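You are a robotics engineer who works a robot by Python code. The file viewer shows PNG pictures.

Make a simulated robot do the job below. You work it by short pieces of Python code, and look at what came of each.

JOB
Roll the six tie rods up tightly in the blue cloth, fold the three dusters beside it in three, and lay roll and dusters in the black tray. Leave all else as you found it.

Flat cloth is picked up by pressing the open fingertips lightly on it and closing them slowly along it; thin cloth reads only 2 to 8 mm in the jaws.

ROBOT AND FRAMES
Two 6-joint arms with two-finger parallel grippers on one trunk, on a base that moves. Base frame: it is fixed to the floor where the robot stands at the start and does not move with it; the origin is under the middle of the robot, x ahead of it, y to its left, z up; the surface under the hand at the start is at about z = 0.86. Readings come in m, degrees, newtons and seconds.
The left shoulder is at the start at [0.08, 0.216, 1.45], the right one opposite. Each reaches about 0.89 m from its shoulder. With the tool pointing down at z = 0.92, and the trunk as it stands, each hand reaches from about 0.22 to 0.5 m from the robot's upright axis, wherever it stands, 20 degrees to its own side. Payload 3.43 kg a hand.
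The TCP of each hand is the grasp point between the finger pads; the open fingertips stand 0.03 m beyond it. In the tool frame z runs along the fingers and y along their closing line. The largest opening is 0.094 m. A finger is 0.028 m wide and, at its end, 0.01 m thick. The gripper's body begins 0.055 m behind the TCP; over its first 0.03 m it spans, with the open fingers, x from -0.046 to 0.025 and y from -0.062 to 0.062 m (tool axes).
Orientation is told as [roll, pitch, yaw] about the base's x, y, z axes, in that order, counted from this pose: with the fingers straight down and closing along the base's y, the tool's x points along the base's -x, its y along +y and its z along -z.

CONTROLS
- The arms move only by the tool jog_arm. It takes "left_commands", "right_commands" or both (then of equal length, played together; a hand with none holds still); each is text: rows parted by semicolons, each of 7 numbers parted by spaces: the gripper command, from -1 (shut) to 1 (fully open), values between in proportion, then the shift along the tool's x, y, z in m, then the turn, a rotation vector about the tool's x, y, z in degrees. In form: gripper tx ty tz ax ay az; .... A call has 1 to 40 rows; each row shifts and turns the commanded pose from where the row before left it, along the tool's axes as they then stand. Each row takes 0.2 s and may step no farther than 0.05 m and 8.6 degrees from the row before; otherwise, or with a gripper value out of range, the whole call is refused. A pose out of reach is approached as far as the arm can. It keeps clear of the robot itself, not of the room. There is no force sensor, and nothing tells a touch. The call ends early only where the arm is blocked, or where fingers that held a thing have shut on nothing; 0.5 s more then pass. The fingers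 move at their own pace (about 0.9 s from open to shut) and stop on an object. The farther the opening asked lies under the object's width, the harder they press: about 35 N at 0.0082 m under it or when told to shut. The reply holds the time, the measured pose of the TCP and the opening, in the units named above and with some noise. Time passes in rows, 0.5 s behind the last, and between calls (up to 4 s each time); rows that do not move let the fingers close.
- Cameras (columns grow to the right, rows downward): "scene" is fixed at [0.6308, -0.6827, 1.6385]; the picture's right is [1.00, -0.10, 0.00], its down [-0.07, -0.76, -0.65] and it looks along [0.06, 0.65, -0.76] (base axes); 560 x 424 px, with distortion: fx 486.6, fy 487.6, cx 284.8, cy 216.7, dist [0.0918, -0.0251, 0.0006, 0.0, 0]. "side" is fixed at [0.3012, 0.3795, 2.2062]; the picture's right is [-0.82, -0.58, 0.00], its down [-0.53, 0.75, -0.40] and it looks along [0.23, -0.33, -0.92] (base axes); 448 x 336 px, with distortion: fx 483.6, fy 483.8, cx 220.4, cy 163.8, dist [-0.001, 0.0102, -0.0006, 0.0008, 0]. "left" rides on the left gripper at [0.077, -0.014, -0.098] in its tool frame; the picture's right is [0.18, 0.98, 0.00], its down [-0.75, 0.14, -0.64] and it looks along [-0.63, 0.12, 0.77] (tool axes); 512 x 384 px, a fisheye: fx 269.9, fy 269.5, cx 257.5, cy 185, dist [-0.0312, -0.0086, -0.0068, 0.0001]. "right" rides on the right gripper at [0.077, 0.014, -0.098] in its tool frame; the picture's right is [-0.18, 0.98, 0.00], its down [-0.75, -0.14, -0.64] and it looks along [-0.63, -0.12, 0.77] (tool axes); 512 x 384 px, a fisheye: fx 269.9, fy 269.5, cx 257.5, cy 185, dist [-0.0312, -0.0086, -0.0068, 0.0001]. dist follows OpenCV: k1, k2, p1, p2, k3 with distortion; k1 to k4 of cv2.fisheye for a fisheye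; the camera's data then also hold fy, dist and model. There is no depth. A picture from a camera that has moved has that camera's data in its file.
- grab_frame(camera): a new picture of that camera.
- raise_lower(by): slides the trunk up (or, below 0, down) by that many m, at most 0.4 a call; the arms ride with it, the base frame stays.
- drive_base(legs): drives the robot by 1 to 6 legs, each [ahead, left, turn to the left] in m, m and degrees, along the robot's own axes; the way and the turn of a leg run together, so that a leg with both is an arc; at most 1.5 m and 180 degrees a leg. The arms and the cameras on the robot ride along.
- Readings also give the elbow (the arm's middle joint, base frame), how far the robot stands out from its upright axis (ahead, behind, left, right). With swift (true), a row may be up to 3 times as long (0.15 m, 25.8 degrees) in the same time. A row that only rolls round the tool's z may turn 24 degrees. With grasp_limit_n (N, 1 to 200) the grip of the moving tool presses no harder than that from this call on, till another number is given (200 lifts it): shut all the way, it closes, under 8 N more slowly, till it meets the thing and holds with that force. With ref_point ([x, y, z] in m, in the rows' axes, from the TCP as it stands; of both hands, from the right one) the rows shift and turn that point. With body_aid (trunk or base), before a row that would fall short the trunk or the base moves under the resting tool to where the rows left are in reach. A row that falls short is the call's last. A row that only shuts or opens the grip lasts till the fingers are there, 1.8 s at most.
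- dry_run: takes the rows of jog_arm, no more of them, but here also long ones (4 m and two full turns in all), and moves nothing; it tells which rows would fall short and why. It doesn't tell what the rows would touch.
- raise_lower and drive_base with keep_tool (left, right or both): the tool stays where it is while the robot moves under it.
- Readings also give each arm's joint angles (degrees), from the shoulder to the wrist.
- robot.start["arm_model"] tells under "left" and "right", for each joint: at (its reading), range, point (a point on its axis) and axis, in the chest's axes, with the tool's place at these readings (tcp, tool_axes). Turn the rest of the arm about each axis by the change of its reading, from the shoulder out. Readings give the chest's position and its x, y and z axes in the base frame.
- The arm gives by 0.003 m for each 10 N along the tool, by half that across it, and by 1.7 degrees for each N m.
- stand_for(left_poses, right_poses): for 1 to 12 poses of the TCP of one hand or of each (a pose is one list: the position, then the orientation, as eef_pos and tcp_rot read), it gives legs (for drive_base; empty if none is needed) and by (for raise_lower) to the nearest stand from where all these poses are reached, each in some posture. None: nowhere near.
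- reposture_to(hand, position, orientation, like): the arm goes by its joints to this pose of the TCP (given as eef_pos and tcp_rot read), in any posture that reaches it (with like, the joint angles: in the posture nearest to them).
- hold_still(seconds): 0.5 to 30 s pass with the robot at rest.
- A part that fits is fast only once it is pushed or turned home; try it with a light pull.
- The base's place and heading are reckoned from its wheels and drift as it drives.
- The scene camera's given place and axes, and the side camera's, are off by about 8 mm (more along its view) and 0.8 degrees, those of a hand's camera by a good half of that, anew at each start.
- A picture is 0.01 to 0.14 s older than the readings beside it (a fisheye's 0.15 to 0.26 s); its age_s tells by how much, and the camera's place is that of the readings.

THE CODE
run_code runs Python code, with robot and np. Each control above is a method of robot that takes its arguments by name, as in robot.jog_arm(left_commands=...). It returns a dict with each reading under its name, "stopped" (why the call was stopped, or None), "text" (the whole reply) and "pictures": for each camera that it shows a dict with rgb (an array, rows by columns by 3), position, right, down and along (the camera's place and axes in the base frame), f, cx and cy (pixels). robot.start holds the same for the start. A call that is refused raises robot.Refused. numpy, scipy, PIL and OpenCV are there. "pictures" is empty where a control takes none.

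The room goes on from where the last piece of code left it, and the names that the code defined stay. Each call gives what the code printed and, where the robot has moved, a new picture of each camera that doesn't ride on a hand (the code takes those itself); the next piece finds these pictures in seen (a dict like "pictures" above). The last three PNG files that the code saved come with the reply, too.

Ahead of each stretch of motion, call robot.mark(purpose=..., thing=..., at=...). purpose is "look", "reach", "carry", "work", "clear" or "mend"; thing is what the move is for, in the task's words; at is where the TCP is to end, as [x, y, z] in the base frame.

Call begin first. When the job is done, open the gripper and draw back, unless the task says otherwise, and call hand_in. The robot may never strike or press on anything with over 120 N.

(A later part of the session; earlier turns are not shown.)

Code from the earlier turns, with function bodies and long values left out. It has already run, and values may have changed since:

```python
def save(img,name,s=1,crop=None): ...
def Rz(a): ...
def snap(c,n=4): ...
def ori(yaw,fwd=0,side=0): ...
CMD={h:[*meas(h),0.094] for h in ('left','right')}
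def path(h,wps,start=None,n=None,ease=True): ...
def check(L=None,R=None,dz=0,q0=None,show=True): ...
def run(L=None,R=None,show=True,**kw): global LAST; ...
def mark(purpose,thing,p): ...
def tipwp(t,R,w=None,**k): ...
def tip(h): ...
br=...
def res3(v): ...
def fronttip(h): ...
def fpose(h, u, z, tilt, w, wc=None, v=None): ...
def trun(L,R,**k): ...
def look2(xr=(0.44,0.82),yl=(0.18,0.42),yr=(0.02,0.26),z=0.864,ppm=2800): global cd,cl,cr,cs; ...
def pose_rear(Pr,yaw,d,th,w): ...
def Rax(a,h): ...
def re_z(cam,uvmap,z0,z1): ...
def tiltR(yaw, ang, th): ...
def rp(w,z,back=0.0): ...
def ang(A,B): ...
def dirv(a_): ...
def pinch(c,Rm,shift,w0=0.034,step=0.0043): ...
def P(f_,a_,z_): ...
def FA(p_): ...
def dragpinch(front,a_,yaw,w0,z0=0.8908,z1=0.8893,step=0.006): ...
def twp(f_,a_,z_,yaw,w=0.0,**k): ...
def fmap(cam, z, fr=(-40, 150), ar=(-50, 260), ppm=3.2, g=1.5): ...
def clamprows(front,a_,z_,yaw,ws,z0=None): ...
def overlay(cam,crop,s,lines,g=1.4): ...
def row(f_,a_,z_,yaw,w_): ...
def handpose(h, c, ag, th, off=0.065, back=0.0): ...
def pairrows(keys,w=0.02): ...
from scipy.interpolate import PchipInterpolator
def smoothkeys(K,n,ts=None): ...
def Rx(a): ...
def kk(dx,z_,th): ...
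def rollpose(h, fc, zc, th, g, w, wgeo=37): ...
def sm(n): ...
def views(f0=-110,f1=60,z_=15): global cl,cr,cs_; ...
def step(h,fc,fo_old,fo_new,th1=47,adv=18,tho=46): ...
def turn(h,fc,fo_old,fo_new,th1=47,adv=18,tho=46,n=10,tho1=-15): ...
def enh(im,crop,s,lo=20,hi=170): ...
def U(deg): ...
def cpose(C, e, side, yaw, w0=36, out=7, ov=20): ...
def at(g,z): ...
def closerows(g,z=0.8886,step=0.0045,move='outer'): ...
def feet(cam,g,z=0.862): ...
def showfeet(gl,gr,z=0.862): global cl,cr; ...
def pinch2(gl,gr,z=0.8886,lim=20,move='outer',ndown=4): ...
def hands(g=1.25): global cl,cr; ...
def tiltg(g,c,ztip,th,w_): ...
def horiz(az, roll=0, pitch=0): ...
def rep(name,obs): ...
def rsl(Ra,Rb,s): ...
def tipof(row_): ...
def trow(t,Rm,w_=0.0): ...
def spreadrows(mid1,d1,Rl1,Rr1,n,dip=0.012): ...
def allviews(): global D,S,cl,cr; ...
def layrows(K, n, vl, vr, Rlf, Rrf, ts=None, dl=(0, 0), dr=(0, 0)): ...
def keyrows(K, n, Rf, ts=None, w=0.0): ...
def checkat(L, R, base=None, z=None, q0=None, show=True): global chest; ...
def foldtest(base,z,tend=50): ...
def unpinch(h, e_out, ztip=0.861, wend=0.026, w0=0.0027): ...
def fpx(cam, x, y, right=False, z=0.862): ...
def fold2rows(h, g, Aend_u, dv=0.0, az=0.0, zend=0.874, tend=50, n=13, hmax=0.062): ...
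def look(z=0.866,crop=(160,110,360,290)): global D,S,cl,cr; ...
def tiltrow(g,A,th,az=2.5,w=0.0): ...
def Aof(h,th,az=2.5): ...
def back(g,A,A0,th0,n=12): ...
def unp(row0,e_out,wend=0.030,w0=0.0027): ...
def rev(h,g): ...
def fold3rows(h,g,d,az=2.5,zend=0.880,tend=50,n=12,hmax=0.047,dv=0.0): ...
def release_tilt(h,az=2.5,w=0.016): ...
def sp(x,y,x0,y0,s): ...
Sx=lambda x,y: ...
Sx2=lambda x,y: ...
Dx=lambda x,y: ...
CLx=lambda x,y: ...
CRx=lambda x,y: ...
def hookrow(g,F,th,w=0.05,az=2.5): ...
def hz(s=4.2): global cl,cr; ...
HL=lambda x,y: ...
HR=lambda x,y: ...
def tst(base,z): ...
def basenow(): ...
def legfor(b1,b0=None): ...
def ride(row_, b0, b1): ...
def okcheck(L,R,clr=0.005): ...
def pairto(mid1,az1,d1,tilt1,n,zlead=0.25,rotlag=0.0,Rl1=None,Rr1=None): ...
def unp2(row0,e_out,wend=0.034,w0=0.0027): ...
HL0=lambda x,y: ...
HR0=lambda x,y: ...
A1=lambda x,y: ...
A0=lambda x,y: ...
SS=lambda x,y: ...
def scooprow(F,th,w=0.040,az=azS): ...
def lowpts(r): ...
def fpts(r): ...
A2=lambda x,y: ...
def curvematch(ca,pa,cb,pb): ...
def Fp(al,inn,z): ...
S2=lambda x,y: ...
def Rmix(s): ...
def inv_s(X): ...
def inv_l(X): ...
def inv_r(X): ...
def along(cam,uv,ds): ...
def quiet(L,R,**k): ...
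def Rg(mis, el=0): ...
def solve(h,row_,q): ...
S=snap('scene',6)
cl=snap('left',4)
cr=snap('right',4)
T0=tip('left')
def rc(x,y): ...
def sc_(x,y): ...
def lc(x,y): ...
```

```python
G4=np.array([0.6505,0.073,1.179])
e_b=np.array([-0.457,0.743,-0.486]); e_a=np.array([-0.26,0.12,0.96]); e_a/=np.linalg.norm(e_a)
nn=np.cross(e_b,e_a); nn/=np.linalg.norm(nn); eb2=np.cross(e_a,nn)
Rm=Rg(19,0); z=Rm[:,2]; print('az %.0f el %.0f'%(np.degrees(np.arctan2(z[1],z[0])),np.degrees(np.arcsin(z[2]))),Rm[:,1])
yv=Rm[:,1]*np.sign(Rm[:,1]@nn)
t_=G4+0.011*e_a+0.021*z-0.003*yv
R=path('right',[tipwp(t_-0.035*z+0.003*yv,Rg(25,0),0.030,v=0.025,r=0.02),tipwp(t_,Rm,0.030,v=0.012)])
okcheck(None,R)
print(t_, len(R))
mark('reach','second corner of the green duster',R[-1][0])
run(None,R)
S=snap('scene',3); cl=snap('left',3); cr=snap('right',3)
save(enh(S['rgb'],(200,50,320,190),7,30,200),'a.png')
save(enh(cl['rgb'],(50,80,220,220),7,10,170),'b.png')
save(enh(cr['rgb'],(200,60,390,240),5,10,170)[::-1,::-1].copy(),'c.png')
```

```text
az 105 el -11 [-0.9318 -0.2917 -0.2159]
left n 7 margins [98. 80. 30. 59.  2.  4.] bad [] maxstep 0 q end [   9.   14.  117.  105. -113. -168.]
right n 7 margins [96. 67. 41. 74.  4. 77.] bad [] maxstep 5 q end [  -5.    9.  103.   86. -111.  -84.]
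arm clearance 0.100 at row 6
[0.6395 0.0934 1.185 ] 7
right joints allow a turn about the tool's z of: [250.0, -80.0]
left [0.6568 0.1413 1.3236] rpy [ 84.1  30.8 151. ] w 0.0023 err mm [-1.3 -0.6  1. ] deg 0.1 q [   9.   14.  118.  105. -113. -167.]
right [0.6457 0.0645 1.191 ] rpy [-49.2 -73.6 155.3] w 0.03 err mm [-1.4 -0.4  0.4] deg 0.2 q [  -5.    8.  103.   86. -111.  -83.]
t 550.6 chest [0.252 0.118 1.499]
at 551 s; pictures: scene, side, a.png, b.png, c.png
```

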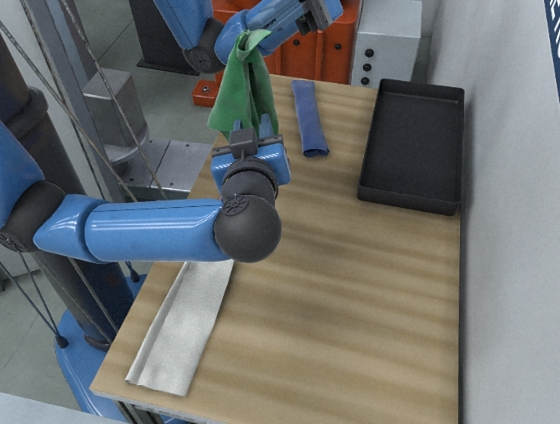

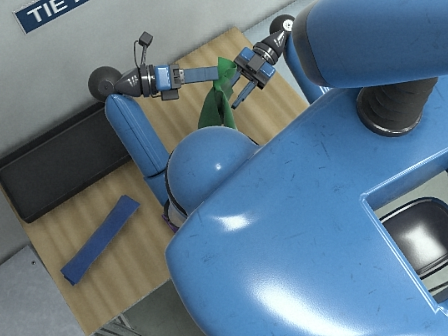

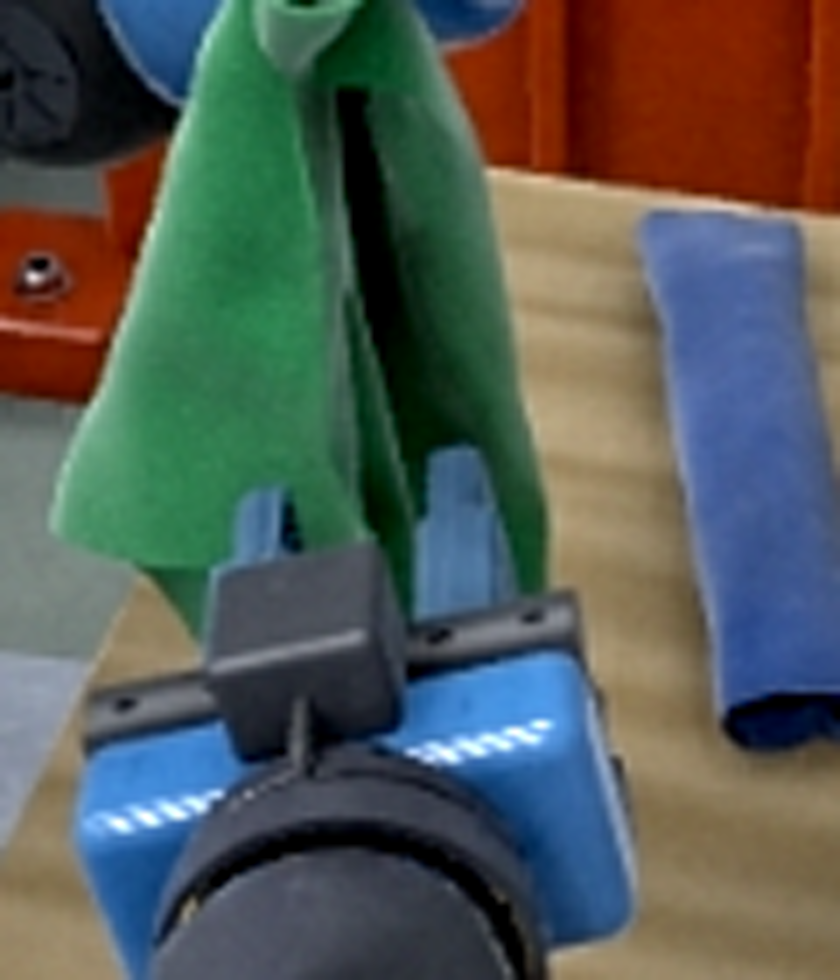

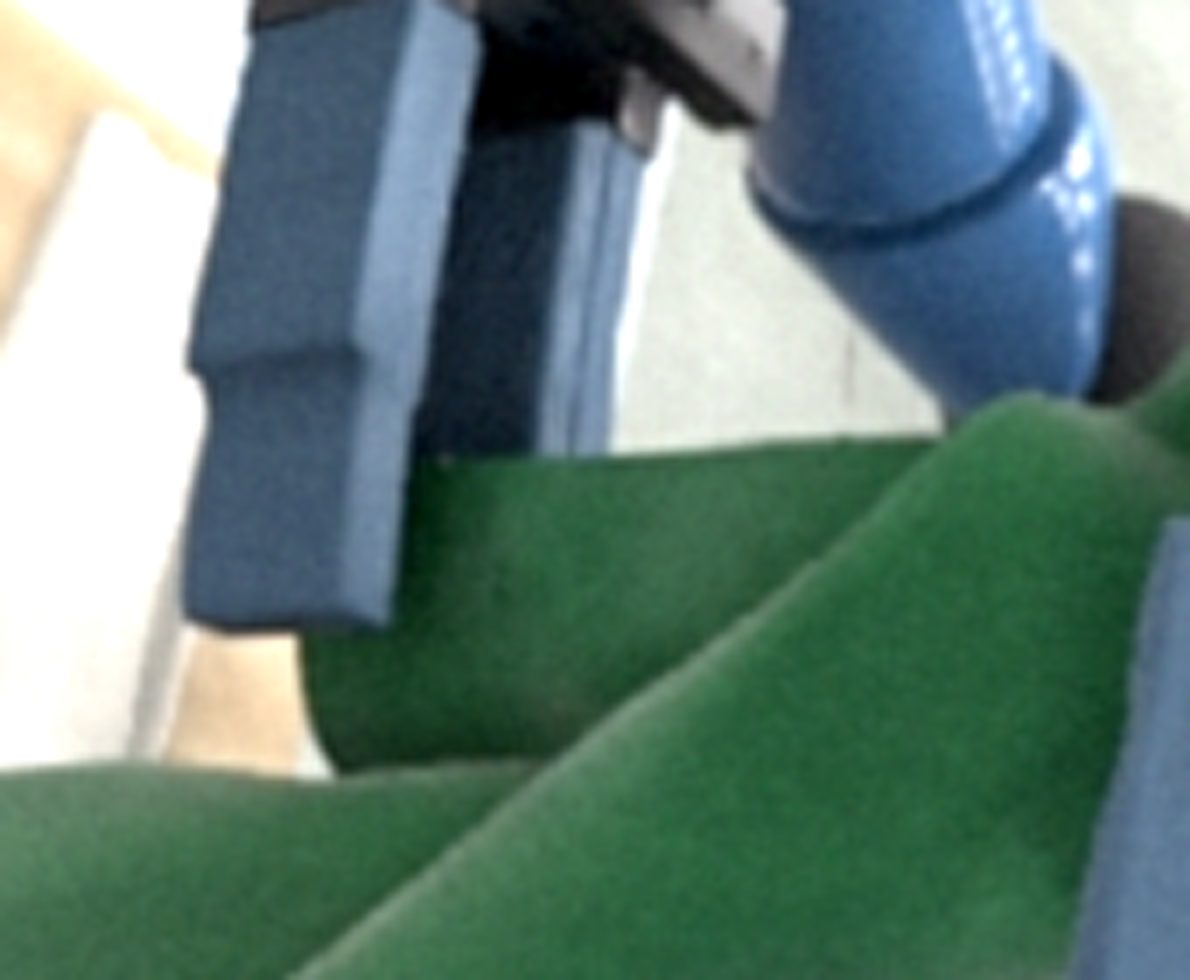

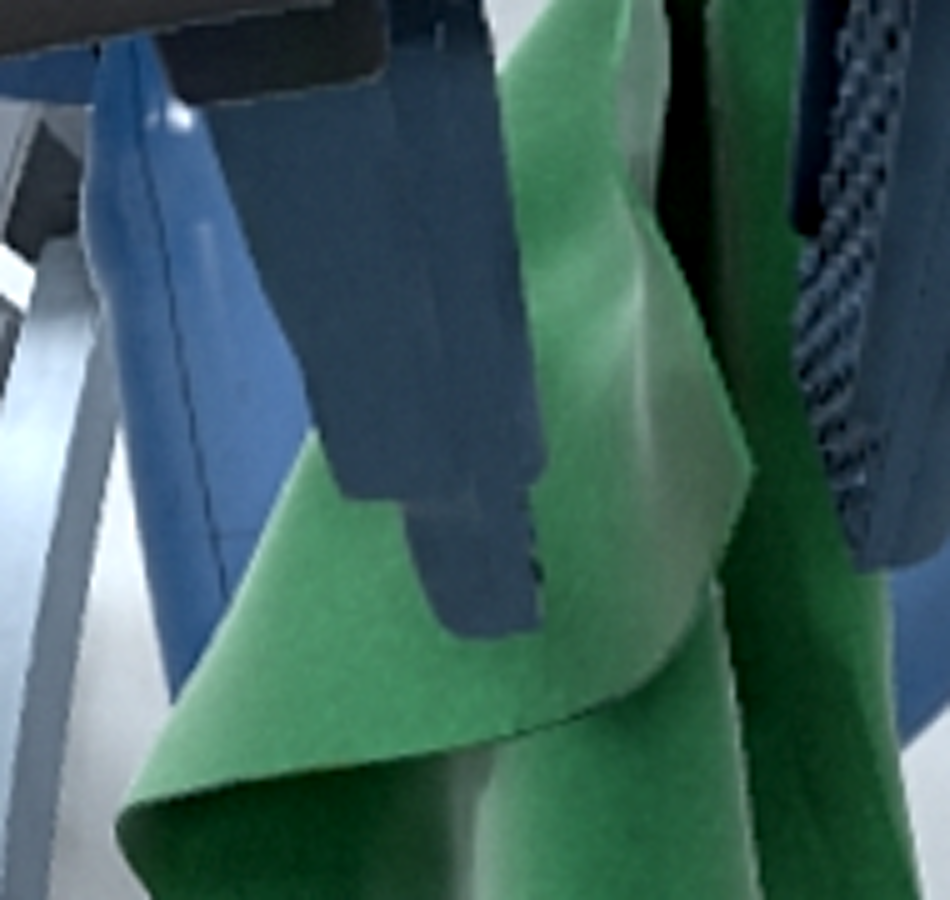

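```python
R=[[CMD['right'][0],CMD['right'][1],w_] for w_ in (0.02,0.011,0.003,0.0,0.0)]
trun(None,R,grasp_limit_n=25)
S=snap('scene',3); cl=snap('left',3); cr=snap('right',3)
save(enh(cl['rgb'],(50,80,220,220),6,10,170),'b.png')
save(enh(cr['rgb'],(180,60,390,240),5,10,170)[::-1,::-1].copy(),'c.png')
```

```text
right joints allow a turn about the tool's z of: [250.0, -80.0]
left [0.6569 0.1412 1.3236] rpy [ 84.1  30.8 151. ] w 0.0023 err mm [-1.2 -0.7  1. ] deg 0.1 q [   9.   14.  118.  105. -113. -167.]
right [0.6464 0.0641 1.1907] rpy [-49.3 -73.6 155.4] w 0.0019 err mm [-0.7 -0.8  0.1] deg 0.2 q [  -5.    8.  103.   86. -111.  -83.]
t 552.5 chest [0.252 0.118 1.499]
at 553 s; pictures: scene, side, b.png, c.png
```

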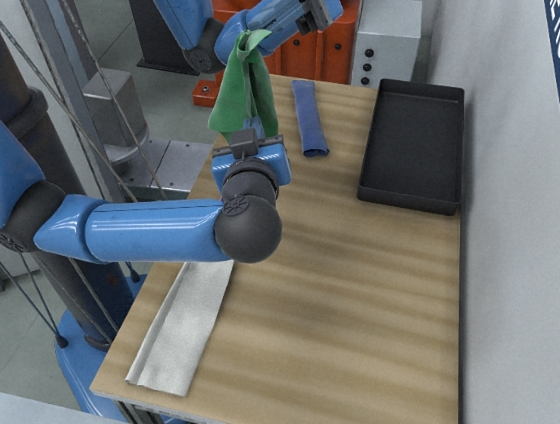

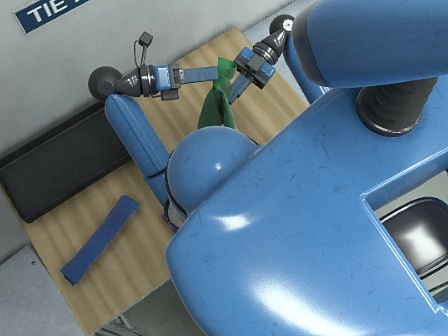

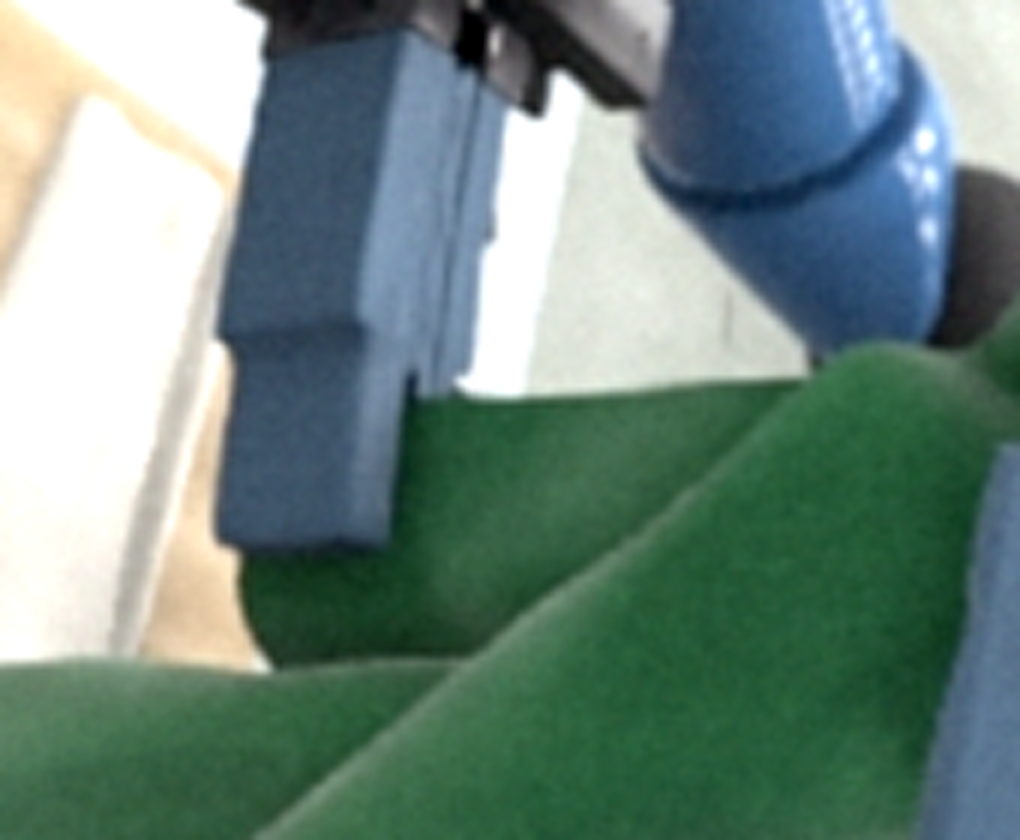

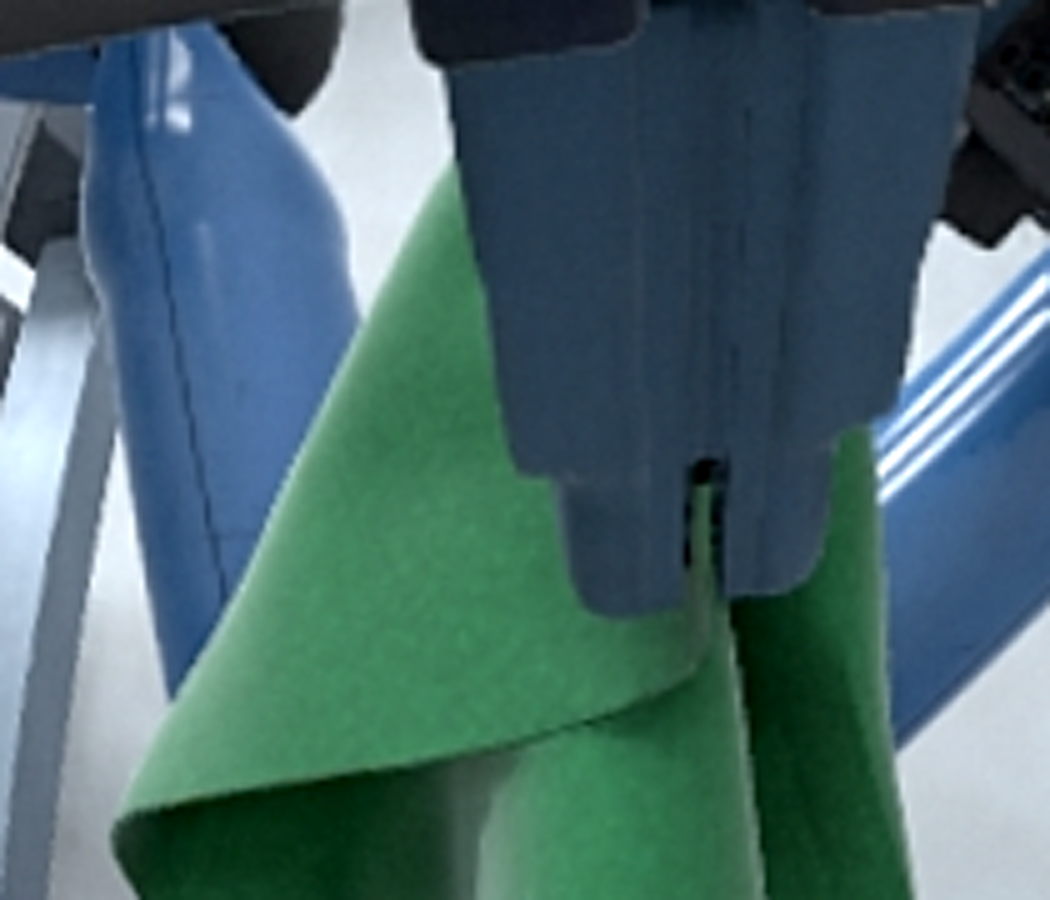

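```python
def Rlg(beta,rho,az=-90): return Rz(az)@ori(-90-rho,90-beta)
tl0,tr0=tipof(CMD['left']),tipof(CMD['right']); print(tl0,tr0,np.linalg.norm(tl0-tr0))
for beta,rho,az_ in ((20,28,-85),(25,30,-85),(30,28,-85),(25,25,-90)):
    Rl1=Rlg(beta,rho,az_); Rr1=ori(90,45)
    L,R=spreadrows((0.82,0.06,1.19),(0.02,0.222,-0.005),Rl1,Rr1,16,dip=0.0)
    print(beta,rho,az_); check(L,R)
```

```text
[0.645 0.115 1.32 ] [0.6395 0.0934 1.185 ] 0.13687122492507675
20 28 -85
left n 16 margins [ 89.  81.  30.  60.   2. -14.] bad [7, 8, 9, 10, 11, 12, 13, 14, 15] maxstep 3 q end [  17.   19.   96.   73. -102. -186.]
right n 16 margins [90. 74. 19. 81.  5. 87.] bad [] maxstep 7 q end [-17.  11. 126.  -7. -93. -84.]
arm clearance 0.104 at row 0
25 30 -85
left n 16 margins [ 90.  81.  30.  60.   2. -13.] bad [7, 8, 9, 10, 11, 12, 13, 14, 15] maxstep 3 q end [  16.   20.   98.   69. -104. -185.]
right n 16 margins [90. 74. 19. 81.  5. 87.] bad [] maxstep 7 q end [-17.  11. 126.  -7. -93. -84.]
arm clearance 0.104 at row 0
30 28 -85
left n 16 margins [91. 81. 30. 61.  0. -9.] bad [8, 9, 10, 11, 12, 13, 14, 15] maxstep 3 q end [  15.   21.  100.   64. -106. -181.]
right n 16 margins [90. 74. 19. 81.  5. 87.] bad [] maxstep 7 q end [-17.  11. 126.  -7. -93. -84.]
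arm clearance 0.104 at row 0
25 25 -90
left n 16 margins [ 90.  81.  30.  60.   0. -11.] bad [8, 9, 10, 11, 12, 13, 14, 15] maxstep 3 q end [  16.   22.   94.   70. -107. -183.]
right n 16 margins [90. 74. 19. 81.  5. 87.] bad [] maxstep 7 q end [-17.  11. 126.  -7. -93. -84.]
arm clearance 0.104 at row 0
at 553 s; pictures: none, as the robot has not moved
```

```python
Rl1=Rlg(28,15,-85); Rr1=ori(90,45)
L,R=spreadrows((0.825,0.06,1.185),(0.025,0.220,-0.008),Rl1,Rr1,17,dip=0.0)
okcheck(L,R)
mark('work','spread the green duster',R[-1][0])
trun(L,R,grasp_limit_n=25)
```

```text
left n 17 margins [90. 81. 30. 60.  2.  1.] bad [] maxstep 3 q end [  15.   21.   97.   66. -104. -171.]
right n 17 margins [90. 74. 19. 81.  5. 86.] bad [] maxstep 7 q end [-17.  11. 126.  -7. -92. -84.]
arm clearance 0.104 at row 0
left joints allow a turn about the tool's z of: [0.0, -340.0]
right joints allow a turn about the tool's z of: [250.0, -80.0]
left [0.8332 0.1954 1.1961] rpy [ 61.2  13.2 178. ] w 0.0019 err mm [-1.9 -1.   1. ] deg 0.1 q [  15.   21.   98.   66. -104. -170.]
right [ 0.7898 -0.0506  1.2104] rpy [-45.2  -0.1  90.1] w 0.0019 err mm [-1.5 -0.6  0.2] deg 0.2 q [-17.  11. 126.  -6. -92. -84.]
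t 556.9 chest [0.252 0.118 1.499]
at 557 s; pictures: scene, side
```

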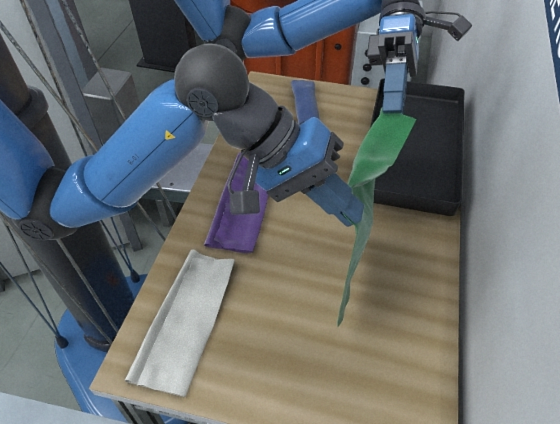

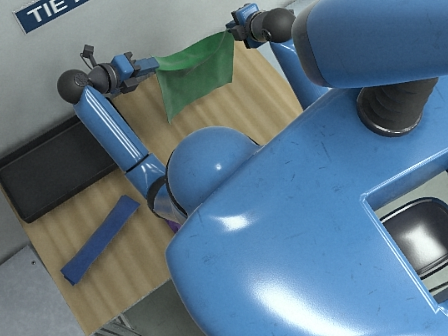

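```python
S=snap('scene',6); cl=snap('left',3); cr=snap('right',3); D=snap('side',4)
save(enh(S['rgb'],(260,60,460,350),4,30,200),'a.png')
save(np.hstack([br(cl['rgb'],1.3),br(cr['rgb'],1.3)]),'hands.png',1.8)
save(br(D['rgb'],1.3),'d.png',5,(120,0,330,170))
```

```text
at 559 s; pictures: a.png, hands.png, d.png
```

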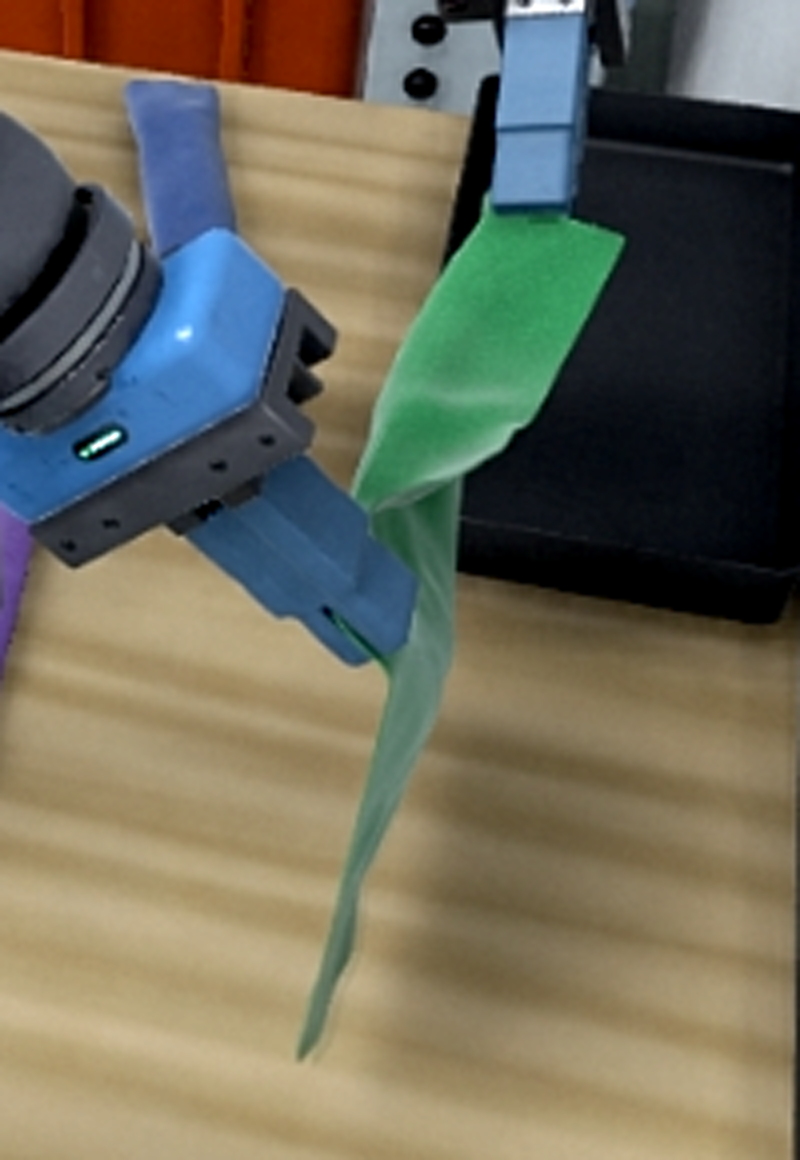

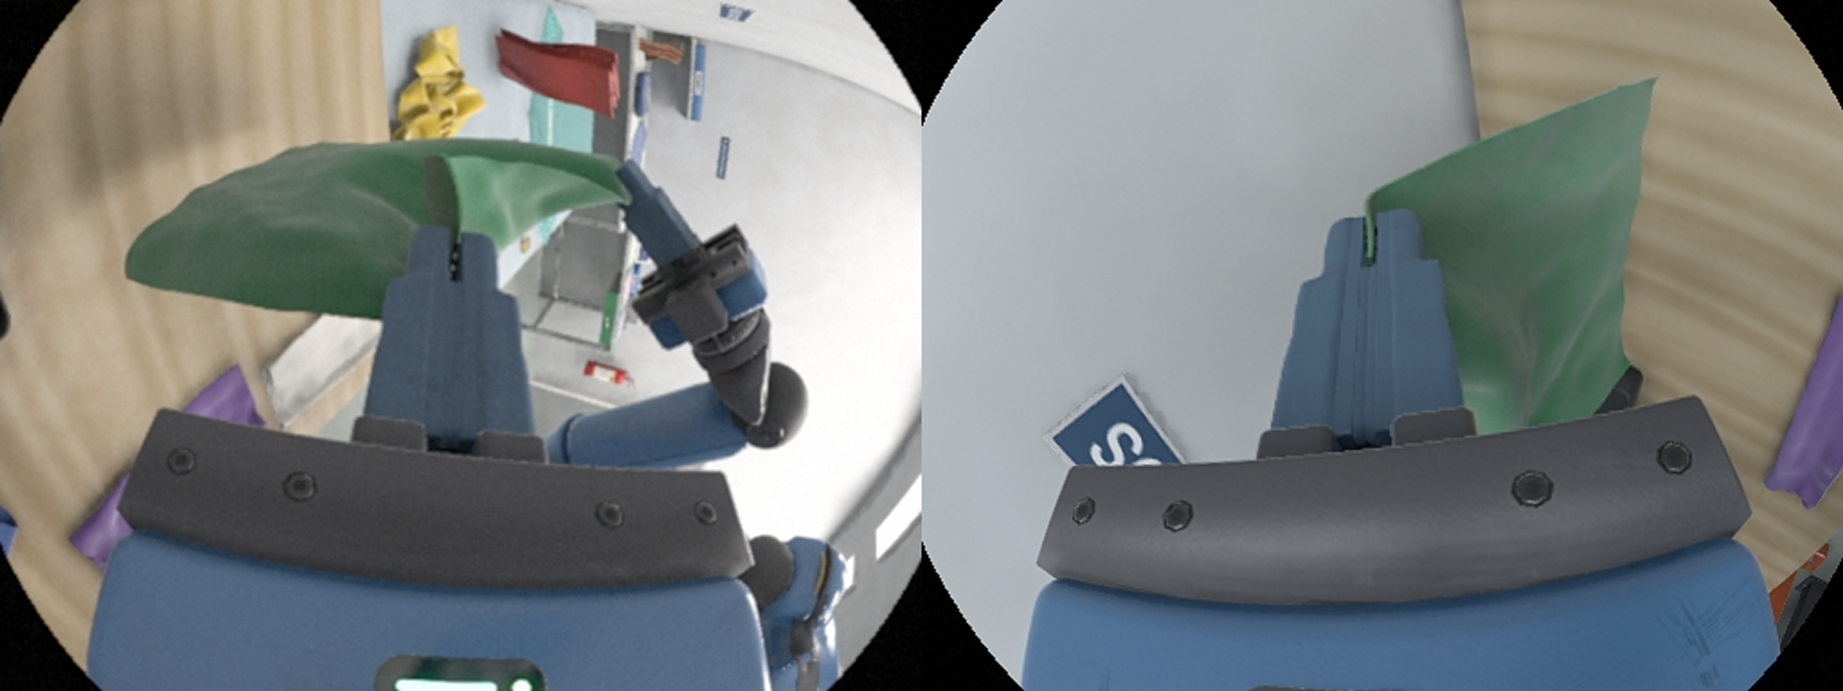

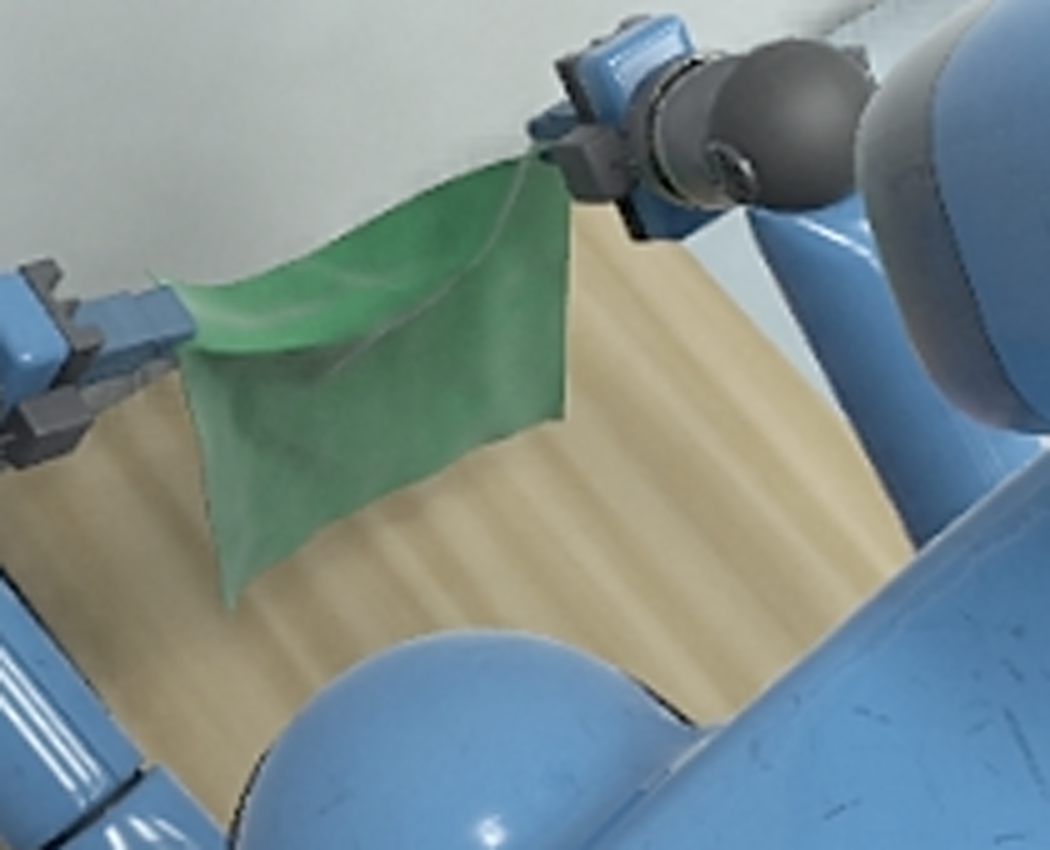

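```python
S=snap('scene',6); cl=snap('left',3); cr=snap('right',3); D=snap('side',6)
T0=tip('right')
G3=rep('G3',[(S,sp(302,1060,260,60,4)),(cr,sp(1657-921.6,77,0,0,1.8)),(D,sp(565,420,120,0,5))])
G3=rep('G3 S+R',[(S,sp(302,1060,260,60,4)),(cr,sp(1657-921.6,77,0,0,1.8))])
T0=tip('left')
G2=rep('G2',[(cl,sp(127,275,0,0,1.8)),(D,sp(232,608,120,0,5))])
G1=rep('G1',[(S,sp(626,238,260,60,4)),(D,sp(147,270,120,0,5))])
print(np.linalg.norm(G2-G3), tip('left'),tip('right'))
save(enh(cl['rgb'],(50,50,380,200),4.5,10,170),'b.png')
save(enh(cr['rgb'],(220,20,440,260),4.5,10,170),'c.png')
```

```text
G3 [ 0.807 -0.056  0.918] dist 0.271 [array([-0.2,  0.5]), array([0.9, 0.5]), array([-0.3, -0.3])]
G3 S+R [ 0.808 -0.057  0.922] dist 0.268 [array([0., 0.]), array([0., 0.])]
G2 [0.798 0.192 0.956] dist 0.231 [array([-0.7,  0.5]), array([ 0.2, -0.2])]
G1 [0.871 0.168 1.181] dist 0.036 [array([ 0.1, -0. ]), array([0., 0.])]
0.2513003836815015 [0.8356 0.169  1.182 ] [ 0.8111 -0.0506  1.1893]
at 559 s; pictures: b.png, c.png
```

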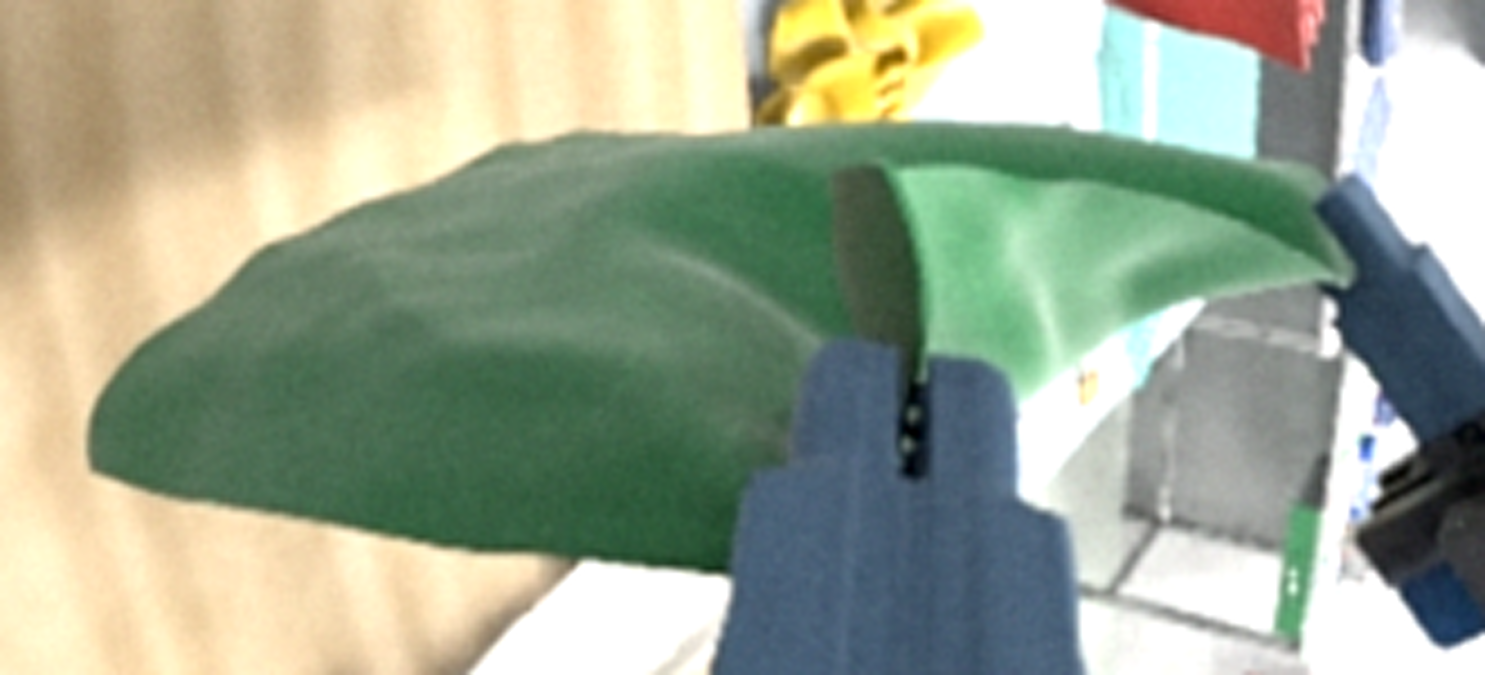

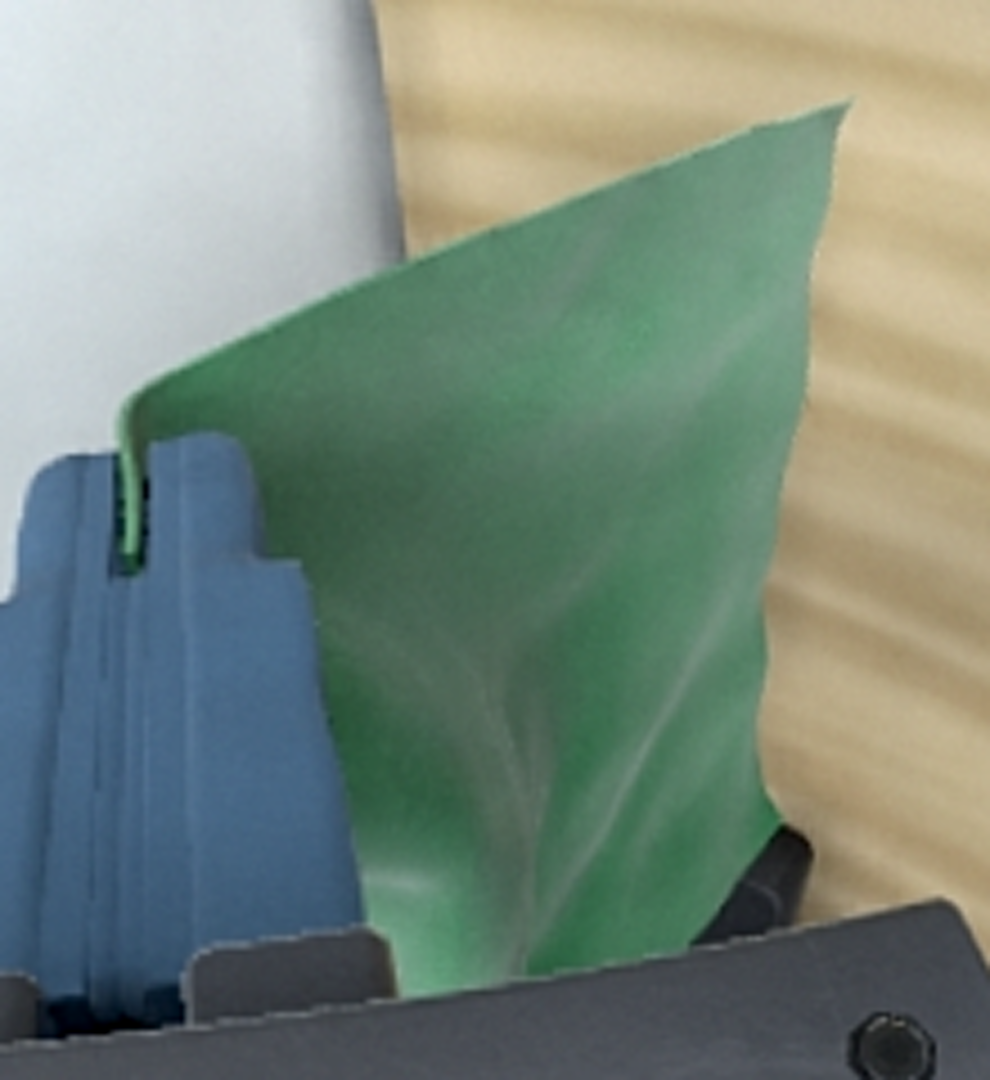

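```python
T0=tip('left')
G2=rep('G2',[(cl,sp(90,468,50,50,4.5)),(D,sp(232,608,120,0,5)),(cr,sp(785,825,220,20,4.5))])
tl0,tr0=tipof(CMD['left']),tipof(CMD['right'])
def greenrows(K,n,ts=None):
    # K: ur,vr,zr,tilt_r, ul,vl,zl,beta,rho,az
    K=np.array(K,float)
    if ts is None:
        d=np.r_[0,np.cumsum(np.linalg.norm(np.diff(K[:,:3],axis=0),axis=1))]; ts=d/d[-1]
    Q=PchipInterpolator(ts,K)(sm(n))
    return [trow(q[4:7],Rlg(q[7],q[8],q[9])) for q in Q],[trow(q[:3],ori(90,q[3])) for q in Q]
K=[[*tr0,45,*tl0,28,15,-85],
   [0.860,-0.053,1.178,45,0.885,0.174,1.155,30,14,-82],
   [0.882,-0.054,1.152,45,0.907,0.177,1.122,32,13,-80]]
L1,R1=greenrows(K,8)
K2=[K[-1],
   [0.872,-0.054,1.133,45,0.897,0.177,1.102,32,13,-80],
   [0.835,-0.054,1.110,43,0.860,0.177,1.078,33,13,-81],
   [0.800,-0.054,1.082,40,0.825,0.177,1.050,35,13,-83],
   [0.730,-0.054,1.010,30,0.755,0.177,0.978,42,12,-86],
   [0.672,-0.054,0.950,17,0.697,0.177,0.918,48,10,-90]]
L2,R2_=greenrows(K2,18)
okcheck(L1+L2,R1+R2_)
print('left cam max u',max((r_[0]+r_[1]@[0.095,-0.014,-0.098])[0] for r_ in L1+L2))
```

```text
G2 [0.797 0.191 0.951] dist 0.235 [array([-0.6, -1.2]), array([0.8, 0.4]), array([-0.8,  0.9])]
left n 26 margins [ 92.  63.  52.  99.  11. -21.] bad [2, 3, 4, 5, 6, 7, 8, 9, 10, 11, 12, 13, 14, 15, 16, 17, 18, 19, 20, 21, 22, 23, 24, 25] maxstep 3 q end [  11.   -3.   92.   42.  -91. -193.]
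right n 26 margins [ 89.  59.  23. 158.  24.  88.] bad [] maxstep 2 q end [-18.  -7. 111.  -3. -87. -80.]
arm clearance 0.192 at row 0
Traceback (most recent call last):
  File "code271", line 23, in <module>
    okcheck(L1+L2,R1+R2_)
    ~~~~~~~^^^^^^^^^^^^^^
  File "code211", line 6, in okcheck
    assert s.count('bad []')==2 and float(s.split('arm clearance ')[1].split()[0])>clr,'check failed'
           ^^^^^^^^^^^^^^^^^^^^^^^^^^^^^^^^^^^^^^^^^^^^^^^^^^^^^^^^^^^^^^^^^^^^^^^^^^^
AssertionError: check failed
at 559 s; pictures: none, as the robot has not moved
```

```python
for tp in [(0.907,0.177,1.122),(0.825,0.177,1.05),(0.755,0.177,0.978),(0.697,0.177,0.915),(0.722,0.178,0.874)]:
    s_=''
    for beta in (30,40,50,60,70):
        for az_ in (-90,-75):
            q,ok,mg=solve('left',trow(tp,Rlg(beta,0,az_)),np.array([10,0,95,45,-95,-170.]))
            s_+=' b%d/%d: %4.0f%s'%(beta,az_,q[5],'' if ok and mg[:5].min()>0 else '!')
    print(tp,s_)
```

```text
(0.907, 0.177, 1.122)  b30/-90: -174 b30/-75: -161 b40/-90: -170 b40/-75: -156 b50/-90: -167 b50/-75: -153 b60/-90: -165 b60/-75: -150 b70/-90: -164 b70/-75: -150
(0.825, 0.177, 1.05)  b30/-90: -178 b30/-75: -167 b40/-90: -173 b40/-75: -161 b50/-90: -169 b50/-75: -156 b60/-90: -166 b60/-75: -152 b70/-90: -164 b70/-75: -150
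(0.755, 0.177, 0.978)  b30/-90: -186 b30/-75: -178 b40/-90: -180 b40/-75: -170 b50/-90: -175 b50/-75: -162 b60/-90: -170 b60/-75: -156 b70/-90: -166 b70/-75: -151
(0.697, 0.177, 0.915)  b30/-90: -196 b30/-75: -189 b40/-90: -189 b40/-75: -179 b50/-90: -182 b50/-75: -169 b60/-90: -174 b60/-75: -160 b70/-90: -168 b70/-75: -153
(0.722, 0.178, 0.874)  b30/-90: -204 b30/-75: -196 b40/-90: -195 b40/-75: -185 b50/-90: -187 b50/-75: -174 b60/-90: -179 b60/-75: -164 b70/-90: -171 b70/-75: -156
at 559 s; pictures: none, as the robot has not moved
```

```python
K=[[*tr0,45,*tl0,28,15,-85],
   [0.860,-0.053,1.178,45,0.885,0.174,1.155,31,10,-80],
   [0.882,-0.054,1.152,45,0.907,0.177,1.122,35,7,-78]]
L1,R1=greenrows(K,8)
K2=[K[-1],
   [0.872,-0.054,1.133,45,0.897,0.177,1.102,36,6,-78],
   [0.835,-0.054,1.110,43,0.860,0.177,1.078,40,5,-78],
   [0.800,-0.054,1.082,40,0.825,0.177,1.050,44,5,-78],
   [0.730,-0.054,1.010,30,0.755,0.177,0.978,52,4,-78],
   [0.672,-0.054,0.950,17,0.697,0.177,0.918,59,4,-78]]
L2,R2_=greenrows(K2,18)
okcheck(L1+L2,R1+R2_)
print('left cam max u',max((r_[0]+r_[1]@[0.095,-0.014,-0.098])[0] for r_ in L1+L2))
mark('work','lay the green duster flat',R2_[-1][0])
trun(L1+L2,R1+R2_,grasp_limit_n=25)
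kw=dict(xr=(0.56,0.96),yr=(-0.16,0.28),ppm=2000,grid=0.05)
look(0.862,(230,150,430,350))
```

```text
left n 26 margins [92. 59. 46. 99. 12.  2.] bad [] maxstep 3 q end [   4.   -7.  101.   30.  -85. -168.]
right n 26 margins [ 89.  59.  23. 158.  24.  88.] bad [] maxstep 2 q end [-18.  -7. 111.  -3. -87. -80.]
arm clearance 0.177 at row 25
left cam max u 0.9788239866998856
left joints allow a turn about the tool's z of: [0.0, -340.0]
right joints allow a turn about the tool's z of: [250.0, -90.0]
left [0.693 0.191 0.945] rpy [  30.9    2.  -171.6] w 0.0019 err mm [-0.8 -1.1  1.3] deg 0.2 q [   3.   -7.  101.   30.  -85. -168.]
right [ 0.6622 -0.054   0.9794] rpy [-16.9  -0.3  89.9] w 0.0019 err mm [-1.   0.   0.7] deg 0.3 q [-18.  -8. 112.  -3. -87. -80.]
t 564.9 chest [0.252 0.118 1.499]
at 565 s; pictures: scene, side, top.png, hands.png, sc.png
```

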